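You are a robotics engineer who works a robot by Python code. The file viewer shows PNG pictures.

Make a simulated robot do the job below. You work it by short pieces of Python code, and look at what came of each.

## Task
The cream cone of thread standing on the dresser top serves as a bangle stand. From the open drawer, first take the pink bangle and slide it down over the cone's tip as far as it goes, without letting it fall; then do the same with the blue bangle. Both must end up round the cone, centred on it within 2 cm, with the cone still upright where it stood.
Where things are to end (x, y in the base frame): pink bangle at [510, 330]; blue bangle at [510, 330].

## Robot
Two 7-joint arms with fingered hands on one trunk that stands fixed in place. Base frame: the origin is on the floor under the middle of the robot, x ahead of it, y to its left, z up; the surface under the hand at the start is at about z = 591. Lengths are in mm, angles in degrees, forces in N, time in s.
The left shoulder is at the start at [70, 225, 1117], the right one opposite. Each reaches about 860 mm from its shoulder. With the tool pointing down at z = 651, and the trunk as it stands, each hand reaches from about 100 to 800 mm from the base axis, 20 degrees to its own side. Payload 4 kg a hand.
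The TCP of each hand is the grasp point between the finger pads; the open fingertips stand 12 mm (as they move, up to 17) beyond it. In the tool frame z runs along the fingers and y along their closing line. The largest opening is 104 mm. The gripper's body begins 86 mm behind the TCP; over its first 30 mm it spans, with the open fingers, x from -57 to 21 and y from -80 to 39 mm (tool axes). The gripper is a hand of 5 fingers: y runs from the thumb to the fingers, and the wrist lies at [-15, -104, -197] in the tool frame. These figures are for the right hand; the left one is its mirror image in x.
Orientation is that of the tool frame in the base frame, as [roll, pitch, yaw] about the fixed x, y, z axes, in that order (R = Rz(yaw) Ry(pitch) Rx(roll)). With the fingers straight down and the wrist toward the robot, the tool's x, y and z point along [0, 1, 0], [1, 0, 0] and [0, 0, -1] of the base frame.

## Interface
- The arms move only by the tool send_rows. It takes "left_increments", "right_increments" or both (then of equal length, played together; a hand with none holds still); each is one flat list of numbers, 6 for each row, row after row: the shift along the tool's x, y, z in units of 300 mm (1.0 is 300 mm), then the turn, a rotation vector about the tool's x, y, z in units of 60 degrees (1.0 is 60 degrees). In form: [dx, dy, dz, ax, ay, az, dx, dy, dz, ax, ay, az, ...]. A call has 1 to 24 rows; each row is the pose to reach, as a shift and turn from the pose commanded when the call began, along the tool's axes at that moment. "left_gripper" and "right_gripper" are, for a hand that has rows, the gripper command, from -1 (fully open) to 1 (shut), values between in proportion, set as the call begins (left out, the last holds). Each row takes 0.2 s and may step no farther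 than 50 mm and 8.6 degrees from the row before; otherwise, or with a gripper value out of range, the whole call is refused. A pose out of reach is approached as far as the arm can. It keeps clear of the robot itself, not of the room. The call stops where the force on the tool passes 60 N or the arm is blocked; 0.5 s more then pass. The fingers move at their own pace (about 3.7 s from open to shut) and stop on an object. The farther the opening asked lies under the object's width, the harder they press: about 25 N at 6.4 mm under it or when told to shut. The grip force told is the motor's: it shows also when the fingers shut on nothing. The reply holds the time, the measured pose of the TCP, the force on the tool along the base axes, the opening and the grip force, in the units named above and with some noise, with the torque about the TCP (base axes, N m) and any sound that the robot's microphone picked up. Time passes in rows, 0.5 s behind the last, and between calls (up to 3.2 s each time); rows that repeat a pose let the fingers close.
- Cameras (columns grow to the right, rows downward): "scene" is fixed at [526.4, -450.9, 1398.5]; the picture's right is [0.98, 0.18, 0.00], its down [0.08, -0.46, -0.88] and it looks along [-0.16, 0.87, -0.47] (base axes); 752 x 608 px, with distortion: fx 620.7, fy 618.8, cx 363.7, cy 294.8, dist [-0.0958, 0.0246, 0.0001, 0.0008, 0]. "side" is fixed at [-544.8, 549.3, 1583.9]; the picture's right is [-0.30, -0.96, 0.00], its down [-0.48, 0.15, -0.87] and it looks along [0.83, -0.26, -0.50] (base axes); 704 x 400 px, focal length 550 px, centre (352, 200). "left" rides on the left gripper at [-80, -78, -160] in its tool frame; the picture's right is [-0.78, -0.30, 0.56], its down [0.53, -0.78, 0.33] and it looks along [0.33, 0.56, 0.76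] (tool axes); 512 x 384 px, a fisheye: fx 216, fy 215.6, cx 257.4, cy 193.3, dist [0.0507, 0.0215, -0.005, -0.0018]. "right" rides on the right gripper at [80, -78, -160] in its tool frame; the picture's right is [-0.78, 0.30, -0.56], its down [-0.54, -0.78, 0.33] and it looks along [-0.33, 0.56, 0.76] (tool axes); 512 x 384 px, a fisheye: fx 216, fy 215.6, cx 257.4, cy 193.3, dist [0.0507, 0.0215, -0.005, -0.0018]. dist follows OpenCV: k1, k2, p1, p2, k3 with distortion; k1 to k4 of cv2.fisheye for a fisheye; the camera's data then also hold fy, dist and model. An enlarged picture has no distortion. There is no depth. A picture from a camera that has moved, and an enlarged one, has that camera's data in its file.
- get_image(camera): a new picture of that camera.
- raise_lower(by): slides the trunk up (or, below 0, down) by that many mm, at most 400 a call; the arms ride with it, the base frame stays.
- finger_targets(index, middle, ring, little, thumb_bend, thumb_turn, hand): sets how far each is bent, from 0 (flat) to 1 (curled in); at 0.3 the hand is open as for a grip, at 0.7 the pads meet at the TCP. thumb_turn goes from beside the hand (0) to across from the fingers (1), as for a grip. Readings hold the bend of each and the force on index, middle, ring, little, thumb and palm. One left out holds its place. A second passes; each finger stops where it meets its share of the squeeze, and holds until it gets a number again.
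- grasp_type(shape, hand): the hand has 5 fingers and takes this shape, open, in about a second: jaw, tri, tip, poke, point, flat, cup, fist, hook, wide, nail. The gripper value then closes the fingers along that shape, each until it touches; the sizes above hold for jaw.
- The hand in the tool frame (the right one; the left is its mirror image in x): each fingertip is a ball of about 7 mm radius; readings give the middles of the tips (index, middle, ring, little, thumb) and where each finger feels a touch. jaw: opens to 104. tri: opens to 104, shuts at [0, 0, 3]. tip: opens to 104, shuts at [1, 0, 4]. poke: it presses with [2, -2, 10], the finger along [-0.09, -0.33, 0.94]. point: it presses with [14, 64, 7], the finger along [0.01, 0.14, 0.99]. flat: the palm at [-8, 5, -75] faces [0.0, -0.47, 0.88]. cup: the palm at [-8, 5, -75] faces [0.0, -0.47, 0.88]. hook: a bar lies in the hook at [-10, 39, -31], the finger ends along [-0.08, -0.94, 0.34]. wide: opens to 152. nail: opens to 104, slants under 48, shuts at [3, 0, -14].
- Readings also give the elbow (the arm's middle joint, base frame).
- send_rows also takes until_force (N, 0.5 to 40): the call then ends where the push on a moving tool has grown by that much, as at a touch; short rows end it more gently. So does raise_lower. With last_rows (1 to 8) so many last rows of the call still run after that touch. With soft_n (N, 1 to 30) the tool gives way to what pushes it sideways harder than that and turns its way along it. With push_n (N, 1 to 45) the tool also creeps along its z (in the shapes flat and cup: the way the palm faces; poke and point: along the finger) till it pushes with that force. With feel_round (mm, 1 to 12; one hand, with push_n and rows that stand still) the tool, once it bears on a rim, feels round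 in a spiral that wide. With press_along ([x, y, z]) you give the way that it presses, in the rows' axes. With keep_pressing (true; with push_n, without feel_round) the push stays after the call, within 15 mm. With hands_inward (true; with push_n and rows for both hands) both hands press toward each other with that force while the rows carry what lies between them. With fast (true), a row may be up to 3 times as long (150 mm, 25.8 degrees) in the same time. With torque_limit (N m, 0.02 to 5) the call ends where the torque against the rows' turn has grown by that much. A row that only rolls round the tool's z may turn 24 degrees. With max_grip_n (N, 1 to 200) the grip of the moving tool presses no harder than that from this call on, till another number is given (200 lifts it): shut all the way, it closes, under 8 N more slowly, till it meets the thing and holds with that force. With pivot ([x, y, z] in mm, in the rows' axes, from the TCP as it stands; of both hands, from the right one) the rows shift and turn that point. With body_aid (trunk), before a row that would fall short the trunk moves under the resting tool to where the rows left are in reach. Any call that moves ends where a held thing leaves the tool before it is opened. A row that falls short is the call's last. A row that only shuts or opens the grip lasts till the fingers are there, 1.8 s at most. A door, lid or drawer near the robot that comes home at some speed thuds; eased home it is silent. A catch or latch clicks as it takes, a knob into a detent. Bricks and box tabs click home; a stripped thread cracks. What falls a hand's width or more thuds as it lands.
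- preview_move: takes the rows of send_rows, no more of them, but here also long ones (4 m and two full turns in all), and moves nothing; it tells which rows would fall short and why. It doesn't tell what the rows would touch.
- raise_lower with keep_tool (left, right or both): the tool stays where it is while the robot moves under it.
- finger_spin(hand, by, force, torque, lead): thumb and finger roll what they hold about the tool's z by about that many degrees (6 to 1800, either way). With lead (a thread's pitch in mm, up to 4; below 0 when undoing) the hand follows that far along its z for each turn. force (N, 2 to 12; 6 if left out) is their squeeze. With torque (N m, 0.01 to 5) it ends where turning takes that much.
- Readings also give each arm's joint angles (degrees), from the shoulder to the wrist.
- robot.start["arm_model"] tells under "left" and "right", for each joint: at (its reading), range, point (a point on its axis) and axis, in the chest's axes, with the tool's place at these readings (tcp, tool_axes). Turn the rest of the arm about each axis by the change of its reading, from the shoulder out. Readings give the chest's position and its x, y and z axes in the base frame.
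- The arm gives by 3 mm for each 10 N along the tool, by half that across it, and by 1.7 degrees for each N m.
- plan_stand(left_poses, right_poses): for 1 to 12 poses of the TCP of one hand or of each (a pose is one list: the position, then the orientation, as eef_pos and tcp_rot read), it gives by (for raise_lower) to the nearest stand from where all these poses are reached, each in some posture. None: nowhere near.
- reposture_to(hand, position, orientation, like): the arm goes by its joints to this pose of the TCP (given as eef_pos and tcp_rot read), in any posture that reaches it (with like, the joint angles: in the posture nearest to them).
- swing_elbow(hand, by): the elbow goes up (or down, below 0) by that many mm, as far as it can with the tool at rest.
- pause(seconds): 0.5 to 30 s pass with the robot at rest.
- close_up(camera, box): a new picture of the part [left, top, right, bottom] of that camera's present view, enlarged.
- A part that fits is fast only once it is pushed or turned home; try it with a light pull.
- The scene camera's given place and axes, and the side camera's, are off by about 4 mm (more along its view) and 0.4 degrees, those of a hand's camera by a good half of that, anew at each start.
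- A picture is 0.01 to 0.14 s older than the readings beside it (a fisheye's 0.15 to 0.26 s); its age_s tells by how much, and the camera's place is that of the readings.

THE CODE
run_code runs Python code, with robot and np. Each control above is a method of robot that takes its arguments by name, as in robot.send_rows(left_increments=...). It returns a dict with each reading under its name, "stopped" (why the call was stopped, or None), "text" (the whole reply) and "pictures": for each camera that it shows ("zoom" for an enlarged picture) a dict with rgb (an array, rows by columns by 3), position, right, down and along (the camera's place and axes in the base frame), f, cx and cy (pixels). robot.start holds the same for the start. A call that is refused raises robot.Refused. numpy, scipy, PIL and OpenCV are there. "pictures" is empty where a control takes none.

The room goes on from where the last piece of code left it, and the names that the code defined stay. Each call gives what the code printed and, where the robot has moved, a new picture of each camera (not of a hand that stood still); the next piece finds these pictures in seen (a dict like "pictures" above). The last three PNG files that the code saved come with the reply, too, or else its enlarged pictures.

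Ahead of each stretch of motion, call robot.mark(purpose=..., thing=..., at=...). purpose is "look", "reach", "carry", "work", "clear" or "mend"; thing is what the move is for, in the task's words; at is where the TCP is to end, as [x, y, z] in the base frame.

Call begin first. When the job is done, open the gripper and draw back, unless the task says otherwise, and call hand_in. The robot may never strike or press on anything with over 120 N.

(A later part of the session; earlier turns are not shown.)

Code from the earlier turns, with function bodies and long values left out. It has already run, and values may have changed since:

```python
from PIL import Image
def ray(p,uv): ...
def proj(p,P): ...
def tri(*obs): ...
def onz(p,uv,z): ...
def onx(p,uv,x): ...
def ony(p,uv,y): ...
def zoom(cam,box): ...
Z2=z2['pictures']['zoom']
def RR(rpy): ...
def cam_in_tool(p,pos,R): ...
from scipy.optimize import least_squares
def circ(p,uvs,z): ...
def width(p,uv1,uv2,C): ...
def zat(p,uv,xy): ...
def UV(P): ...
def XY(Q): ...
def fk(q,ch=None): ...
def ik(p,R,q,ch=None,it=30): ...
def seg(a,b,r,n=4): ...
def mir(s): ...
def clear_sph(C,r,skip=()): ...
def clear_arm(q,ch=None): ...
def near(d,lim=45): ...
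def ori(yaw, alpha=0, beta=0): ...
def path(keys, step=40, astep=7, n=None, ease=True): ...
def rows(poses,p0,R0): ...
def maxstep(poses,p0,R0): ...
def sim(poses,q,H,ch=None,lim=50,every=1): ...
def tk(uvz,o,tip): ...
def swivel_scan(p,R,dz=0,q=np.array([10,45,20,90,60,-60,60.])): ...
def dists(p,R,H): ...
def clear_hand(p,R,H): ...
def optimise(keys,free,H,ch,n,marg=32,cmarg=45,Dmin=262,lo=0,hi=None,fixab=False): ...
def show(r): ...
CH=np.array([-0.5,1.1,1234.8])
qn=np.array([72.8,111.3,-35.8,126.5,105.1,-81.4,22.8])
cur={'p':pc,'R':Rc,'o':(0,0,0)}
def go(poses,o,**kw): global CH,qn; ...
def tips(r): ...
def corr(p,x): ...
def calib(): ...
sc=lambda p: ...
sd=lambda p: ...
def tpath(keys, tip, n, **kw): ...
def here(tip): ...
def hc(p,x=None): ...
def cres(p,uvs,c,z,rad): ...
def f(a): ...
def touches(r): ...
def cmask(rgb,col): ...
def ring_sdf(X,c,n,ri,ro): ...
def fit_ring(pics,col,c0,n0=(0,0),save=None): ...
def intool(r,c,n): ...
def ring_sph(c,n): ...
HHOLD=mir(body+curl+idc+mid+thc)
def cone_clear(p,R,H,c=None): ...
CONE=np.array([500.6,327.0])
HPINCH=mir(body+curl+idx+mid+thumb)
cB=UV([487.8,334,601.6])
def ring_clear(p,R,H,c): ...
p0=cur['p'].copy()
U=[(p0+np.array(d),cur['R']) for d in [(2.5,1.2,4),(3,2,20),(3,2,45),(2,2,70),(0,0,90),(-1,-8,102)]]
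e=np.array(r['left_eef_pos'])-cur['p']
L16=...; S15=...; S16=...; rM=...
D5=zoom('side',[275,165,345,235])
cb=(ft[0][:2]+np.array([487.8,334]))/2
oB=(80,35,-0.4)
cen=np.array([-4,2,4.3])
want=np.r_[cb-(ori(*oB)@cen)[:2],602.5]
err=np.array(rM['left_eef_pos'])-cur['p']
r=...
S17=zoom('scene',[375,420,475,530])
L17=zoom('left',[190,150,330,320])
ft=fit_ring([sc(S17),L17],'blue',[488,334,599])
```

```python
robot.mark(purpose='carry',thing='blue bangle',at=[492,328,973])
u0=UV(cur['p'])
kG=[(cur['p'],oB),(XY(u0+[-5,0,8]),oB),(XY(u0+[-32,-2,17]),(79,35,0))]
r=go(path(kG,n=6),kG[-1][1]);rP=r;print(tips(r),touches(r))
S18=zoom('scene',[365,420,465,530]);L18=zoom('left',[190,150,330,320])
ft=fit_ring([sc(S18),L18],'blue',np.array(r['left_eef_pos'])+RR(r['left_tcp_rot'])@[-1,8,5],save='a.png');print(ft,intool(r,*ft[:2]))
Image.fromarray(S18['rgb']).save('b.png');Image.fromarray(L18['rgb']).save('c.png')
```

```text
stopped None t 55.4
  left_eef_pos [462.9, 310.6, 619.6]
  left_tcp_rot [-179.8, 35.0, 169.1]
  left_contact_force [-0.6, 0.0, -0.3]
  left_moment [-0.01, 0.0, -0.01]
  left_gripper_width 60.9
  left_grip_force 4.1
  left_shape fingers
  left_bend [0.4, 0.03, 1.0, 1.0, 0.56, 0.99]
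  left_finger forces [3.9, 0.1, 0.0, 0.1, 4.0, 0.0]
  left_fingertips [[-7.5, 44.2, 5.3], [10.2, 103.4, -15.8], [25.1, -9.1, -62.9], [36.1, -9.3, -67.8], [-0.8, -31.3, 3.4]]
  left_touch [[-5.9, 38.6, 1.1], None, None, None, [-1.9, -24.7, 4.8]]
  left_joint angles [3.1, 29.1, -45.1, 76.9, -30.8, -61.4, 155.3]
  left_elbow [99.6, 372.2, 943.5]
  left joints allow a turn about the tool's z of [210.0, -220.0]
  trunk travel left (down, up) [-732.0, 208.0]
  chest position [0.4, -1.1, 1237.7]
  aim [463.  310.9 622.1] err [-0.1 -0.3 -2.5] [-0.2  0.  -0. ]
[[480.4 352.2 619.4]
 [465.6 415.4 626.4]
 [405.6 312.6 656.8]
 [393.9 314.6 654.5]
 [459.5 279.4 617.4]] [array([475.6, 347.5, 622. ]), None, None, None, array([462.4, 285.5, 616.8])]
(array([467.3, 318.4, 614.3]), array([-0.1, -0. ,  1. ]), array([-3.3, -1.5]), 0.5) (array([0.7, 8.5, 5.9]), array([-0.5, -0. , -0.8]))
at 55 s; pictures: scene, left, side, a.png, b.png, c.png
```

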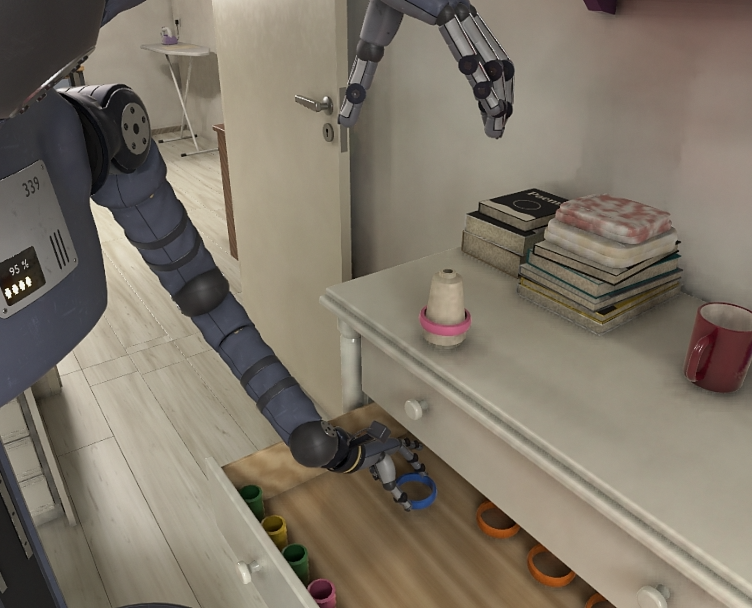

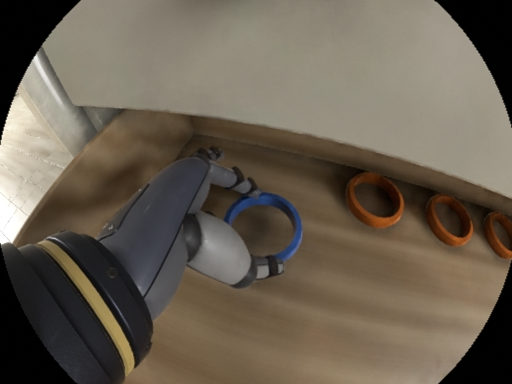

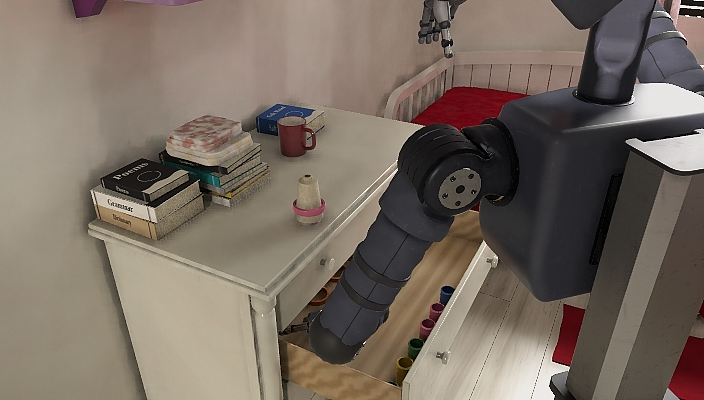

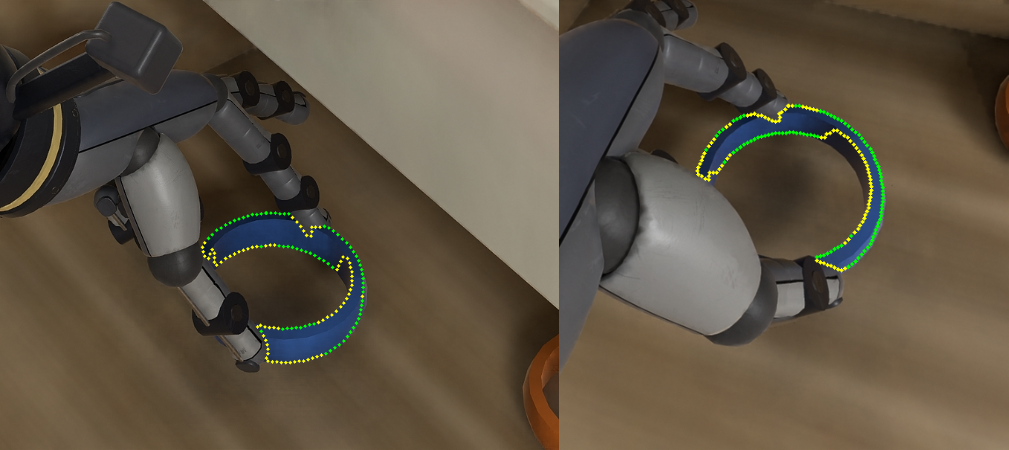

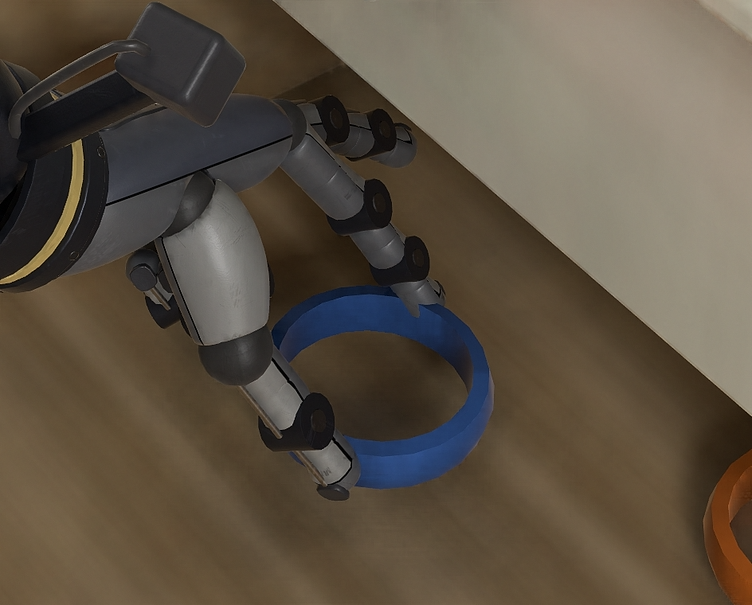

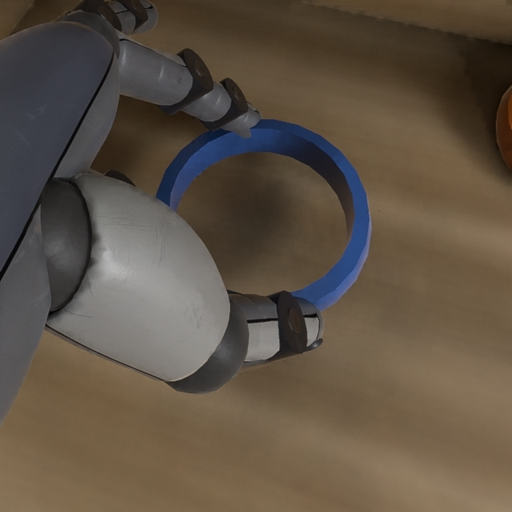

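```python
cT=np.array([-0.5,8.5,5.5]);nT=intool(rP,*ft[:2])[1]
HC=np.r_[HHOLD,ring_sph(cT,nT)]
cu=UV([*CONE,0]);oC=(15,33.5,-1)
keysC=[(cur['p'],cur['o']),tk([485,-116,645],(75,35,0),cT),tk([412,-143,745],(58,34.5,0),cT),tk([388,-220,905],(29,34,0),cT),tk([472,-198,1052],(18,33.5,-1),cT),tk([cu[0],cu[1],1062],oC,cT)]
Cp=path(keysC,n=24)
mins={k:round(min(dists(p,R,HC)[k] for p,R in Cp)) for k in('top','upper','knob','panel','wall')}
print(maxstep(Cp,cur['p'],cur['R']),mins,round(min(cone_clear(p,R,HC).min() for p,R in Cp)))
sim(Cp,qn,HC,CH,every=2)
if min(mins.values())>17:
    robot.mark(purpose='carry',thing='blue bangle',at=[float(x) for x in (keysC[-1][0]-[0,0,92]).round()])
    r=go(Cp,oC);rQ=r
    S19=zoom('scene',[390,200,520,360]);L19=zoom('left',[190,150,330,320])
    ft=fit_ring([sc(S19),L19],'blue',np.array(r['left_eef_pos'])+RR(r['left_tcp_rot'])@cT);print(ft,intool(r,*ft[:2]))
```

```text
(np.float64(36.9), np.float64(5.8)) {'top': 31, 'upper': 27, 'knob': 34, 'panel': 48, 'wall': 58} 22
0 [ 533. -109.  625.] [  2.  29. -46.  79. -32. -63. 155.]  el [ 94. 372. 943.] {'upper': 27, 'floor': 20} arm {} cone 
2 [ 480. -116.  646.] [ -2.  30. -48.  89. -34. -69. 153.]  el [ 71. 374. 943.] {'upper': 45, 'panel': 48, 'floor': 41} arm {'panel': 43} cone 
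4 [ 438. -126.  687.] [ -5.  33. -50. 101. -35. -73. 148.]  el [ 56. 389. 952.] {'upper': 43} arm {'panel': 67} cone 
6 [ 406. -139.  742.] [ -6.  38. -52. 114. -33. -75. 139.]  el [ 54. 412. 967.] {'upper': 49} arm {} cone 
8 [ 388. -164.  796.] [ -2.  41. -54. 124. -27. -76. 128.]  el [ 71. 428. 978.] {'knob': 35} arm {} cone 
10 [ 378. -194.  853.] [  5.  44. -54. 132. -16. -76. 117.]  el [104. 440. 990.] {'top': 42} arm {} cone 
12 [ 381. -214.  909.] [ 14.  46. -51. 138.  -2. -77. 107.]  el [ 139.  450. 1007.] {'top': 31} arm {} cone 
14 [ 401. -216.  973.] [ 23.  51. -44. 142.  17. -79. 101.]  el [ 167.  472. 1043.] {} arm {} cone 
16 [ 436. -204. 1033.] [ 30.  60. -35. 141.  38. -76.  95.]  el [ 173.  503. 1095.] {} arm {} cone 
18 [ 474. -187. 1058.] [ 31.  69. -29. 137.  51. -67.  87.]  el [ 151.  528. 1137.] {} arm {} cone 
20 [ 522. -157. 1064.] [ 26.  80. -25. 130.  63. -53.  77.]  el [ 114.  548. 1189.] {} arm {} cone 31
22 [ 571. -122. 1066.] [ 21.  92. -25. 122.  78. -39.  63.]  el [  87.  554. 1246.] {} arm {} cone 24
23 [ 580. -115. 1066.] [ 20.  93. -25. 121.  82. -37.  60.]  el [  83.  554. 1254.] {} arm {} cone 29
stopped None t 60.7
  left_eef_pos [491.3, 327.2, 1065.2]
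  left_tcp_rot [-178.8, 33.5, 105.4]
  left_contact_force [0.5, -0.9, -0.1]
  left_moment [0.0, -0.01, 0.02]
  left_gripper_width 60.9
  left_grip_force 4.0
  left_shape fingers
  left_bend [0.4, 0.03, 1.0, 1.0, 0.56, 0.99]
  left_finger forces [4.0, 0.0, 0.0, 0.0, 4.0, 0.1]
  left_fingertips [[-7.5, 44.2, 5.3], [10.2, 103.4, -15.8], [25.1, -9.1, -62.9], [36.1, -9.3, -67.8], [-0.8, -31.3, 3.4]]
  left_touch [[-5.5, 39.0, 0.8], None, None, None, [-1.3, -26.0, 4.9]]
  left_joint angles [21.7, 93.0, -26.2, 121.0, 80.8, -38.0, 61.1]
  left_elbow [83.7, 554.0, 1254.2]
  left joints allow a turn about the tool's z of [10.0, -130.0]
  trunk travel left (down, up) [-732.0, 208.0]
  chest position [0.5, -0.9, 1238.1]
  aim [ 491.6  328.2 1066.4] err [-0.3 -1.  -1.2] [-0.   0.2  0.3]
(array([ 498.8,  327.5, 1059. ]), array([-0., -0.,  1.]), array([-2.4, -0.9]), 0.34) (array([2. , 7.4, 5.9]), array([-0.6, -0.1, -0.8]))
at 61 s; pictures: scene, left, side, 149_zoom.png, 150_zoom.png
```

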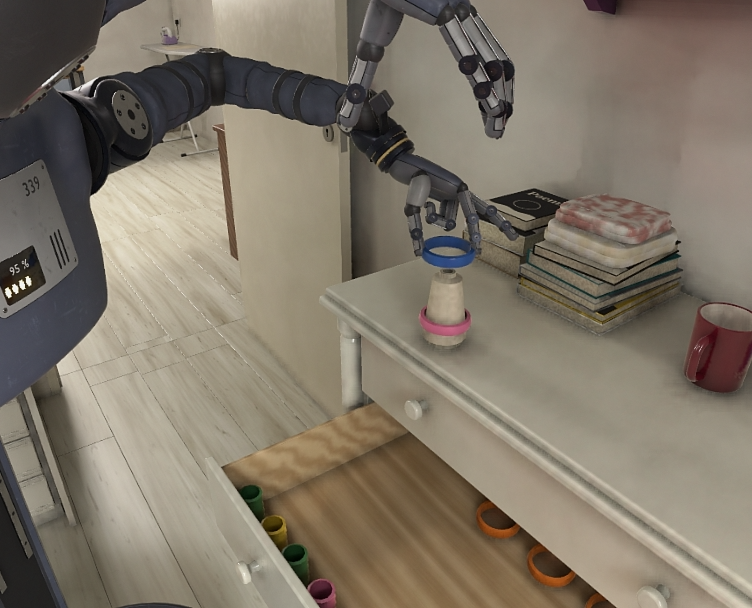

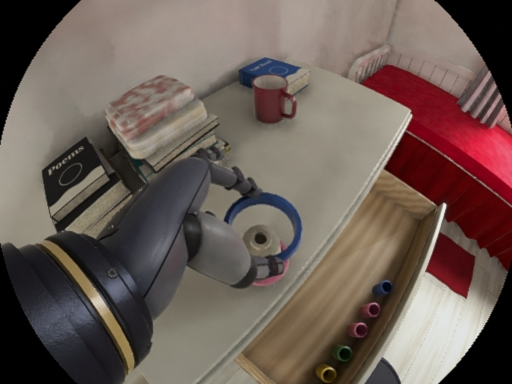

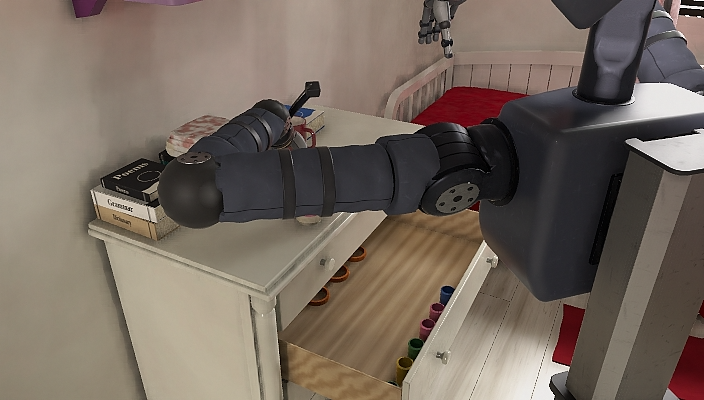

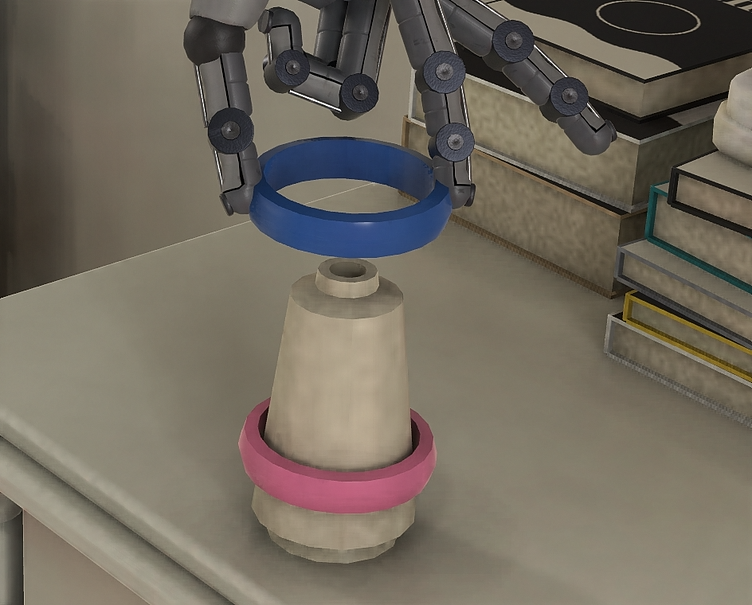

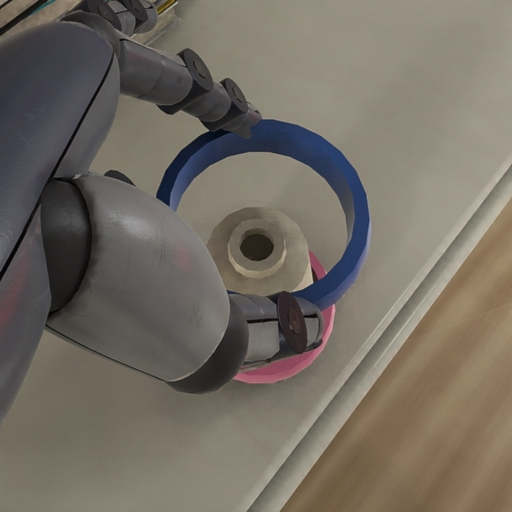

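```python
print('tip',tri((sc(S19),(348,269)),(L19,(256,244))),tri((sc(S16),(340,126)),(sd(D5),(338.5,63))))
def fit_edges(sets,c0):
    def f(a):
        n=np.array([np.tan(np.radians(a[3])),np.tan(np.radians(a[4])),1]);n/=np.linalg.norm(n);res=[]
        for p,uvs,h,rad in sets:
            e1=np.cross(n,[0,1,0]);e1/=np.linalg.norm(e1);e2=np.cross(n,e1);t=np.linspace(0,2*np.pi,3000)
            C=a[:3]+h*n+rad*(np.outer(np.cos(t),e1)+np.outer(np.sin(t),e2))
            for uv in uvs:
                o,d=ray(p,uv);V=C-o;dist=np.linalg.norm(V-np.outer(V@d,d),axis=1).min()
                X=o+d*((a[:3]+h*n-o)@n)/(d@n)
                res.append(dist*np.sign(np.linalg.norm(X-a[:3]-h*n)-rad))
        return np.array(res)
    jac=lambda a:np.array([(f(a+e*.2)-f(a-e*.2))/.4 for e in np.eye(5)]).T
    o=least_squares(f,np.r_[c0,0,0].astype(float),jac=jac,loss='soft_l1',f_scale=.4);return o.x,round(float(np.abs(o.fun).mean()),2)
print(fit_edges([(sc(S19),[(262,172),(266,185),(282,198),(310,208),(345,214),(380,213),(410,206),(430,195),(436,182),(426,163),(400,148),(365,140),(330,138),(295,143),(270,157)],8,31),
 (sc(S19),[(280,191),(305,181),(340,178),(375,182),(405,192)],-8,31),(sc(S19),[(275,240),(305,251),(345,256),(385,254),(420,246)],-8,35.6),
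 (L19,[(179,208),(187,186),(205,167),(230,155),(262,151),(292,157),(318,172),(338,195),(347,222),(347,250)],-8,31),
 (L19,[(169,203),(175,178),(192,155),(215,138),(275,131),(305,141),(330,160),(348,185),(355,215),(351,243),(336,268),(315,285),(295,291)],8,31)],[500,327,1060]))
```

```text
tip (array([ 500.7,  328.6, 1029.1]), [0.1, 0.1]) (array([ 500.5,  326.1, 1030.2]), [0.1, 0.1])
(array([ 498.7,  326.4, 1059.8,    0.4,   -2.3]), 0.41)
at 61 s; pictures: none, as the robot has not moved
```

```python
cT=np.array([1.0,7.2,5.8]);c_now=cur['p']+cur['R']@cT
oC=(15,34.5,-1);c_t=c_now+[2.4,0.8,0]
I=tpath([(UV(c_now),cur['o']),(UV([c_t[0],c_t[1],1035]),oC),(UV([c_t[0],c_t[1],981]),oC)],cT,11)
r=go(I,oC)
if r['stopped'] is None:
    p0=cur['p'].copy()
    r=go([(p0+[0,0,-2.5*i],cur['R']) for i in range(1,9)],oC,until_force=2.0)
rR=r;print('ring by hand',np.array(r['left_eef_pos'])+RR(r['left_tcp_rot'])@cT)
S20=zoom('scene',[400,245,510,370]);L20=zoom('left',[190,130,330,300])
```

```text
stopped None t 63.3
  left_eef_pos [493.5, 328.9, 983.8]
  left_tcp_rot [-178.7, 34.4, 105.1]
  left_contact_force [0.5, 0.5, -0.7]
  left_moment [-0.01, 0.0, -0.02]
  left_gripper_width 60.9
  left_grip_force 4.4
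  left_shape fingers
  left_bend [0.4, 0.03, 1.0, 1.0, 0.56, 0.99]
  left_finger forces [4.0, 0.0, 0.1, 0.0, 4.1, 0.0]
  left_fingertips [[-7.5, 44.2, 5.3], [10.2, 103.4, -15.8], [25.1, -9.1, -62.9], [36.1, -9.3, -67.8], [-0.8, -31.3, 3.4]]
  left_touch [[-5.5, 39.2, 1.5], None, None, None, [-0.3, -25.4, 4.9]]
  left_joint angles [15.6, 87.3, -32.4, 117.1, 70.0, -29.0, 62.4]
  left_elbow [95.5, 555.1, 1216.9]
  left joints allow a turn about the tool's z of [10.0, -140.0]
  trunk travel left (down, up) [-732.0, 208.0]
  chest position [0.4, -0.9, 1238.1]
  aim [493.9 329.1 986.4] err [-0.4 -0.2 -2.6] [ 0.   0.3 -0.1]
stopped stopped in row 6 (left hand): the force on the tool changed by as much as was asked; the commanded pose now lies on the row's line, as far along as the tool got t 64.9
  left_eef_pos [493.7, 329.1, 973.2]
  left_tcp_rot [-178.9, 34.5, 104.8]
  left_contact_force [0.2, -0.6, 0.3]
  left_moment [-0.05, -0.01, -0.01]
  left_gripper_width 60.9
  left_grip_force 4.4
  left_shape fingers
  left_bend [0.4, 0.03, 1.0, 1.0, 0.56, 0.99]
  left_finger forces [4.1, 0.1, 0.0, 0.0, 3.9, 0.0]
  left_fingertips [[-7.5, 44.2, 5.3], [10.2, 103.4, -15.8], [25.1, -9.1, -62.9], [36.1, -9.3, -67.8], [-0.5, -30.7, 4.1]]
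  left_touch [[-6.1, 39.7, 0.7], None, None, None, [-1.5, -25.8, 5.3]]
  left_joint angles [15.0, 86.6, -33.0, 116.6, 68.5, -28.0, 62.8]
  left_elbow [95.1, 555.5, 1213.8]
  left joints allow a turn about the tool's z of [10.0, -140.0]
  trunk travel left (down, up) [-732.0, 208.0]
  chest position [0.3, -1.0, 1238.1]
  stopped in row 6 (left hand) the force on the tool changed by as much as was asked; the commanded pose now lies on the row's line, as far along as the tool got
  aim [493.9 329.1 966.4] err [-0.2 -0.   6.8] [-0.   0.1 -0.3]
ring by hand [501.2 328.5 967.7]
at 65 s; pictures: scene, left, side, 156_zoom.png, 157_zoom.png
```

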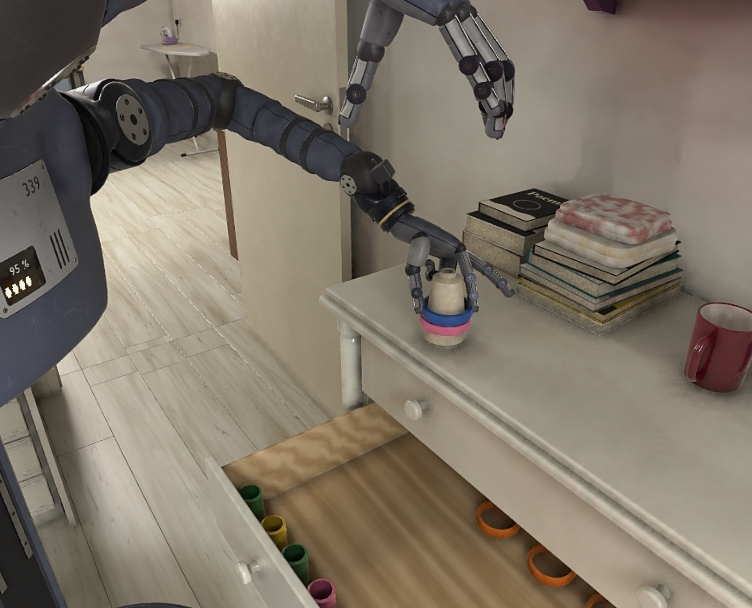

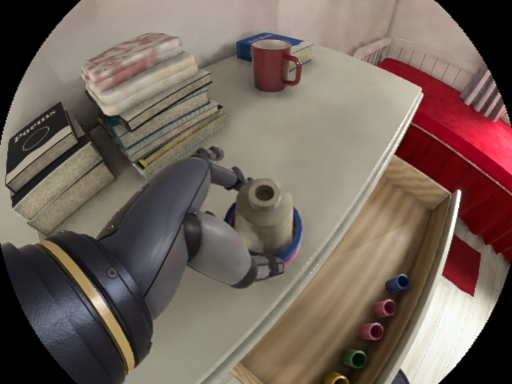

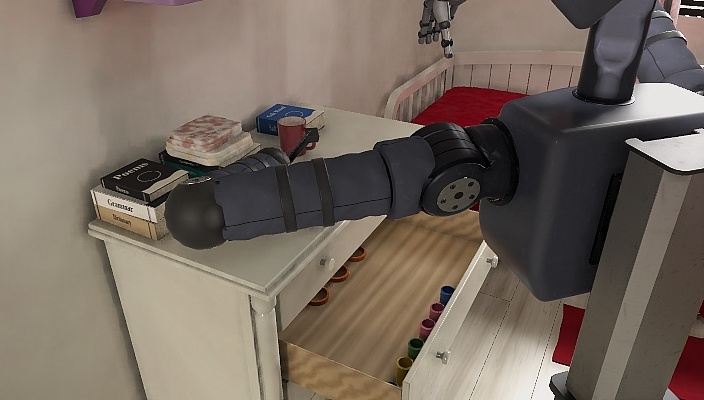

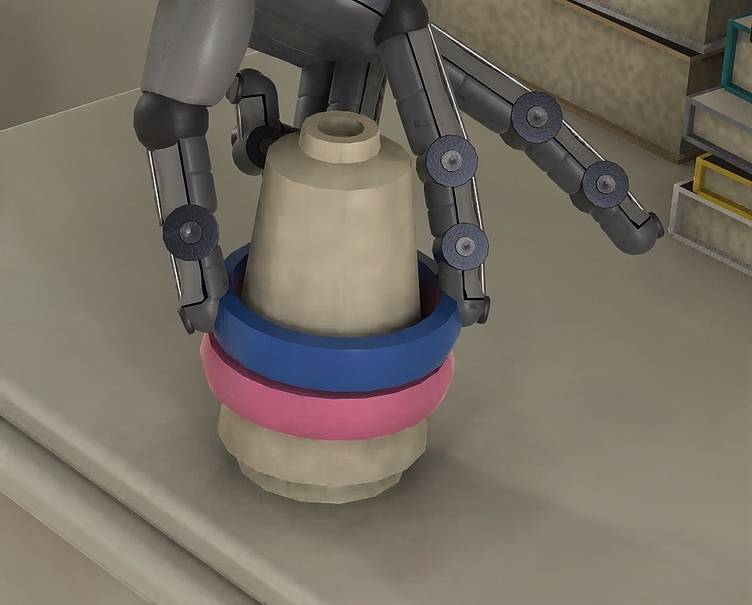

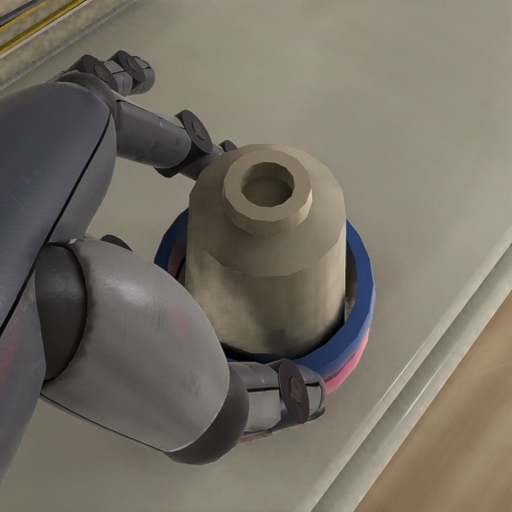

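```python
robot.mark(purpose='clear',thing='blue bangle',at=[455,375,1130])
r=robot.finger_targets(index=0.26,hand='left');show(r)
r=robot.finger_targets(thumb_bend=0.34,hand='left');show(r);rS=r;print(tips(r))
S21=zoom('scene',[400,245,510,370]);L21=zoom('left',[190,130,330,300])
```

```text
stopped None t 66.2
  left_eef_pos [493.9, 329.2, 973.3]
  left_tcp_rot [-178.9, 34.5, 104.9]
  left_contact_force [0.2, -0.8, 0.1]
  left_mean force [-0.19, -0.04, 0.27]
  left_moment [-0.02, -0.05, 0.01]
  left_gripper_width 63.0
  left_grip_force 1.0
  left_shape fingers
  left_bend [0.35, 0.03, 1.0, 1.0, 0.58, 0.98]
  left_finger forces [1.3, 0.1, 0.1, 0.1, 1.3, 0.0]
  left_fingertips [[-7.9, 50.6, 4.8], [10.2, 103.4, -15.8], [25.1, -9.1, -62.9], [36.1, -9.3, -67.8], [-3.5, -26.1, 4.6]]
  left_touch [[-5.9, 43.6, 0.0], None, None, None, [-3.7, -20.6, 5.6]]
  left_joint angles [15.0, 86.6, -33.0, 116.6, 68.5, -28.0, 62.8]
  left_elbow [95.1, 555.5, 1213.8]
  trunk travel left (down, up) [-732.0, 208.0]
  chest position [0.3, -0.9, 1238.1]
stopped None t 67.5
  left_eef_pos [493.9, 329.2, 973.1]
  left_tcp_rot [-178.9, 34.5, 104.9]
  left_contact_force [-0.5, 0.4, 0.3]
  left_mean force [0.13, 0.26, 0.09]
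  left_moment [0.0, 0.01, -0.02]
  left_gripper_width 95.6
  left_grip_force 0.1
  left_shape fingers
  left_bend [0.28, 0.03, 1.0, 1.0, 0.34, 0.96]
  left_finger forces [0.0, 0.1, 0.0, 0.0, 0.0, 0.0]
  left_fingertips [[-6.9, 61.3, 1.6], [10.2, 103.4, -15.8], [25.1, -9.1, -62.9], [36.1, -9.3, -67.8], [-4.4, -49.4, 3.8]]
  left_joint angles [15.0, 86.6, -33.0, 116.6, 68.5, -28.1, 62.8]
  left_elbow [95.1, 555.5, 1213.8]
  trunk travel left (down, up) [-732.0, 208.0]
  chest position [0.4, -1.0, 1238.1]
[[ 555.   337.9  974.7]
 [ 589.9  371.5  978.7]
 [ 471.8  381.7 1010.9]
 [ 468.6  393.1 1008.7]
 [ 447.4  311.4  973.2]]
at 67 s; pictures: scene, left, side, 161_zoom.png, 162_zoom.png
```

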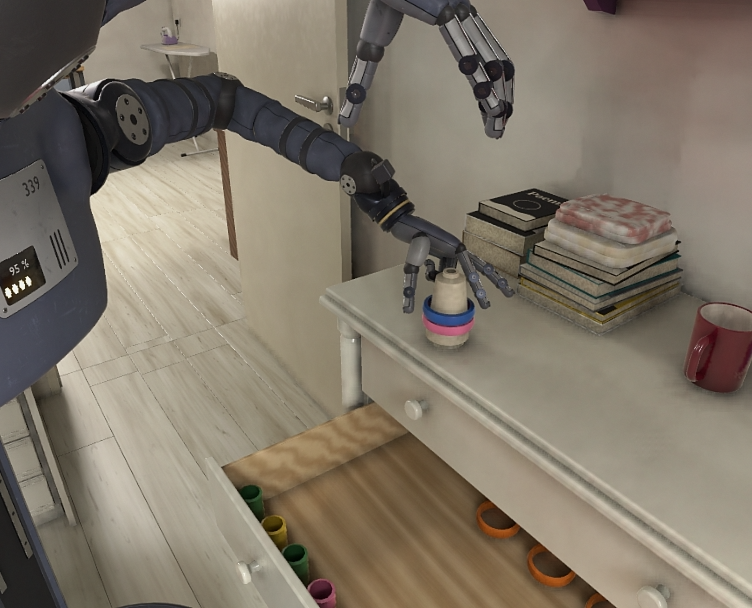

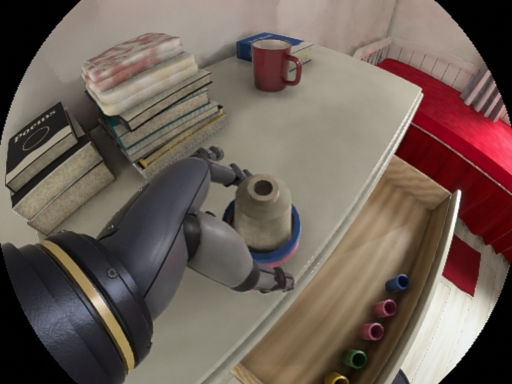

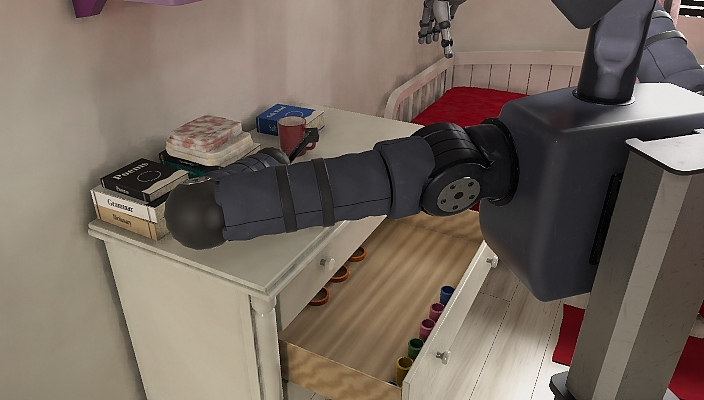

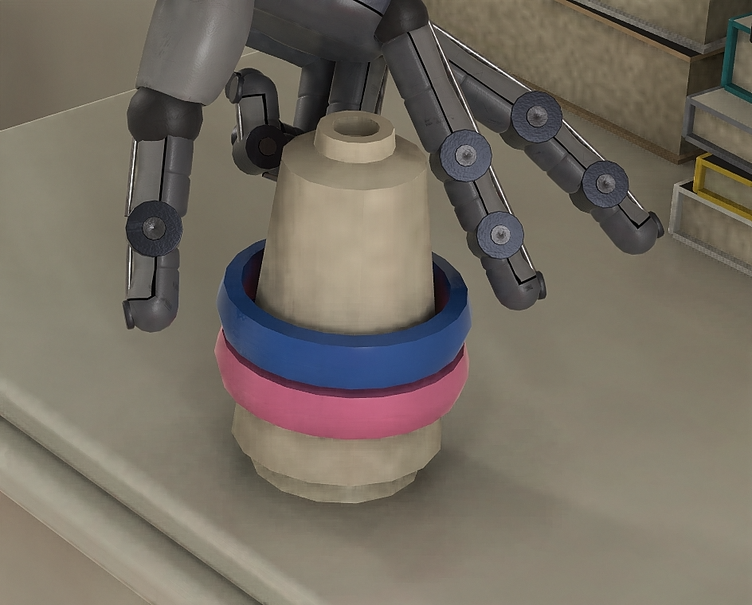

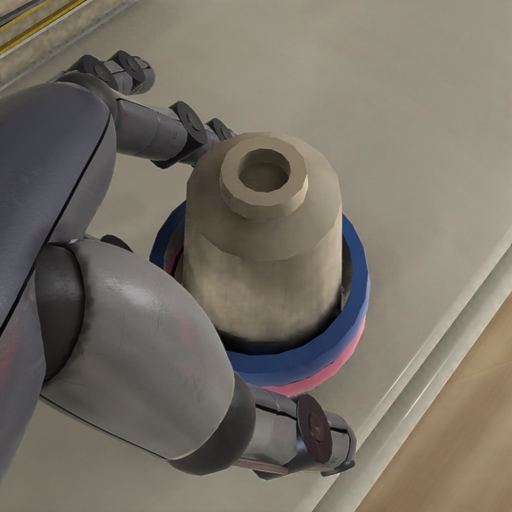

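```python
CONE=np.array([505,327.3]);cur['p']=np.array([493.9,329.1,975.6])
keysW=[(cur['p'],cur['o']),(cur['p']+[-3,14,60],(15,33,0)),(np.array([455,400,1140.]),(12,24,0))]
W=path(keysW,n=10)
cc=[round(cone_clear(p,R,HPINCH).min()) for p,R in W];print(cc);sim(W,qn,HPINCH,CH,every=3)
if min(cc)>8:
    robot.mark(purpose='clear',thing='blue bangle',at=[455,400,1140])
    r=go(W,keysW[-1][1])
S22=zoom('scene',[400,245,510,370]);D6=zoom('side',[275,165,345,235]);LF=robot.get_image(camera='left')['pictures']['left']
uv=proj(LF,[505,327,975])[0];L22=zoom('left',[int(uv[0]-45),int(uv[1]-45),int(uv[0]+45),int(uv[1]+45)])
```

```text
[16, 21, 24, 35, 50, 65, 83, 102, 115, 121]
0 [ 583. -115.  986.] [ 15.  88. -33. 117.  70. -28.  63.]  el [  92.  553. 1222.] {} arm {} cone 16
3 [ 592. -101. 1047.] [ 19.  96. -29. 119.  81. -31.  58.]  el [  78.  553. 1269.] {} arm {} cone 35
6 [ 600.  -69. 1105.] [ 24. 106. -28. 119.  99. -35.  45.]  el [  53.  544. 1320.] {} arm {} cone 
9 [ 605.  -39. 1140.] [ 30. 111. -29. 117. 108. -40.  35.]  el [  31.  535. 1343.] {} arm {} cone 
stopped None t 69.9
  left_eef_pos [454.3, 399.9, 1139.4]
  left_tcp_rot [-179.8, 24.1, 102.2]
  left_contact_force [0.4, -0.3, -0.5]
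  left_moment [-0.03, 0.0, 0.01]
  left_gripper_width 102.3
  left_grip_force 0.1
  left_shape fingers
  left_bend [0.27, 0.03, 1.0, 1.0, 0.34, 0.97]
  left_finger forces [0.0, 0.1, 0.0, 0.0, 0.0, 0.1]
  left_fingertips [[-5.9, 62.9, 0.9], [10.2, 103.4, -15.8], [25.1, -9.1, -62.9], [36.1, -9.3, -67.8], [-2.8, -54.9, 3.5]]
  left_joint angles [30.6, 110.9, -29.5, 117.2, 107.8, -41.2, 35.8]
  left_elbow [29.5, 535.8, 1340.6]
  left joints allow a turn about the tool's z of [130.0, -170.0]
  trunk travel left (down, up) [-732.0, 208.0]
  chest position [0.5, -0.8, 1238.1]
  aim [ 455.  400. 1140.] err [-0.7 -0.1 -0.6] [-0.1  0.2  0.1]
at 70 s; pictures: scene, left, side, 166_zoom.png, 167_zoom.png, 169_zoom.png
```

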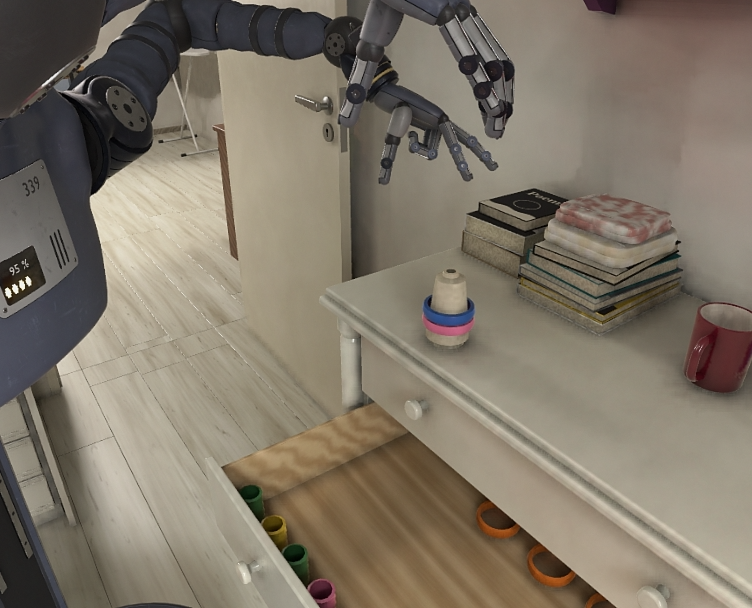

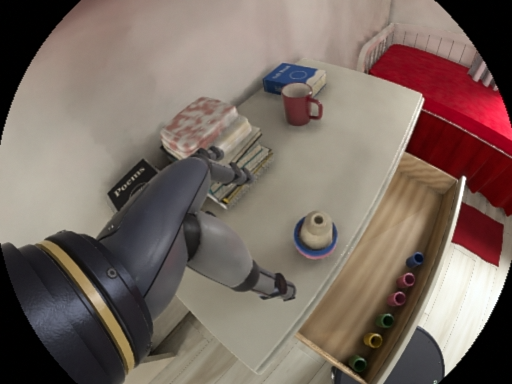

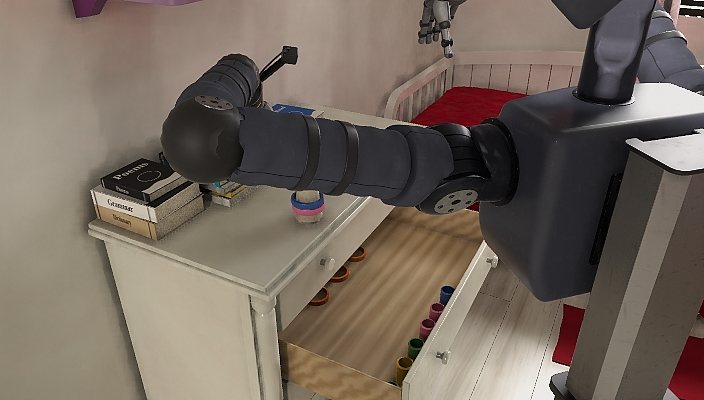

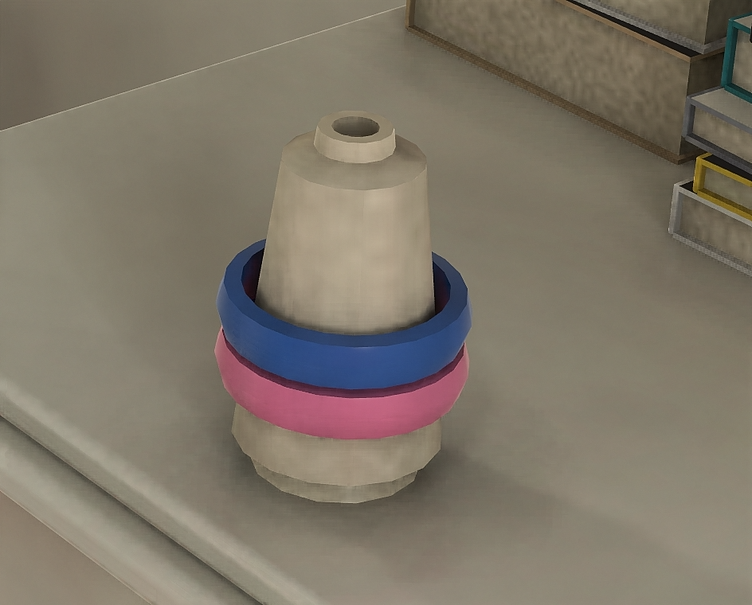

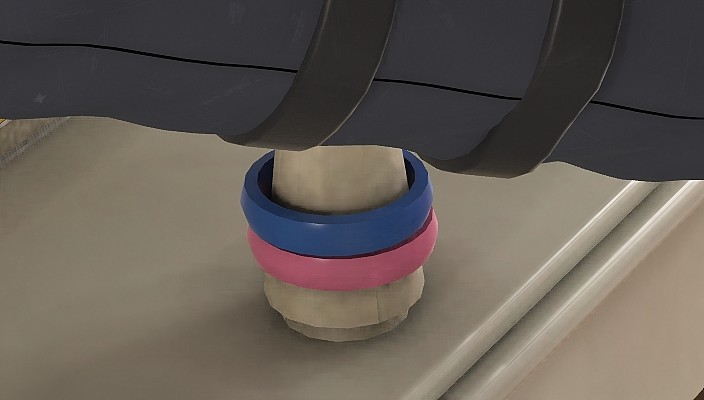

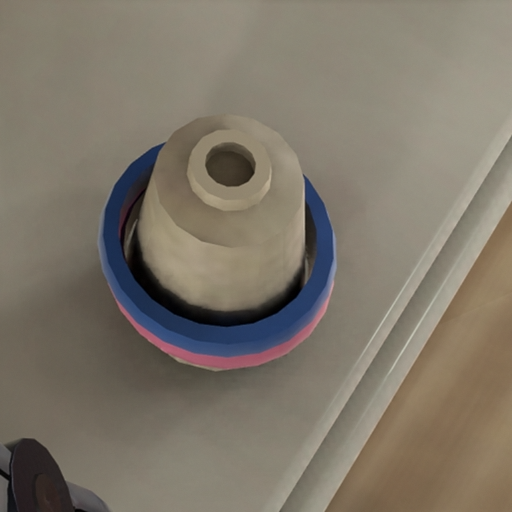

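```python
print('cone tip now',onz(sc(S22),(356,126),1030.2),'at start',onz(sc(Z2),(385,106.5),1030.2))
print('pink',fit_ring([sc(S22),sd(D6)],'pink',[505,327,954]))
print('blue',fit_ring([sc(S22),sd(D6)],'blue',[505,327,970]))
```

```text
cone tip now [ 505.   326.6 1030.2] at start [ 506.3  326.7 1030.2]
pink (array([504.9, 327.2, 955.1]), array([ 0., -0.,  1.]), array([ 1.2, -2.2]), 0.52)
blue (array([506.1, 329.8, 971.8]), array([-0. , -0.1,  1. ]), array([-2.1, -4.4]), 0.53)
at 70 s; pictures: none, as the robot has not moved
```

Request:
hand_in()

```text
Handed in.
```

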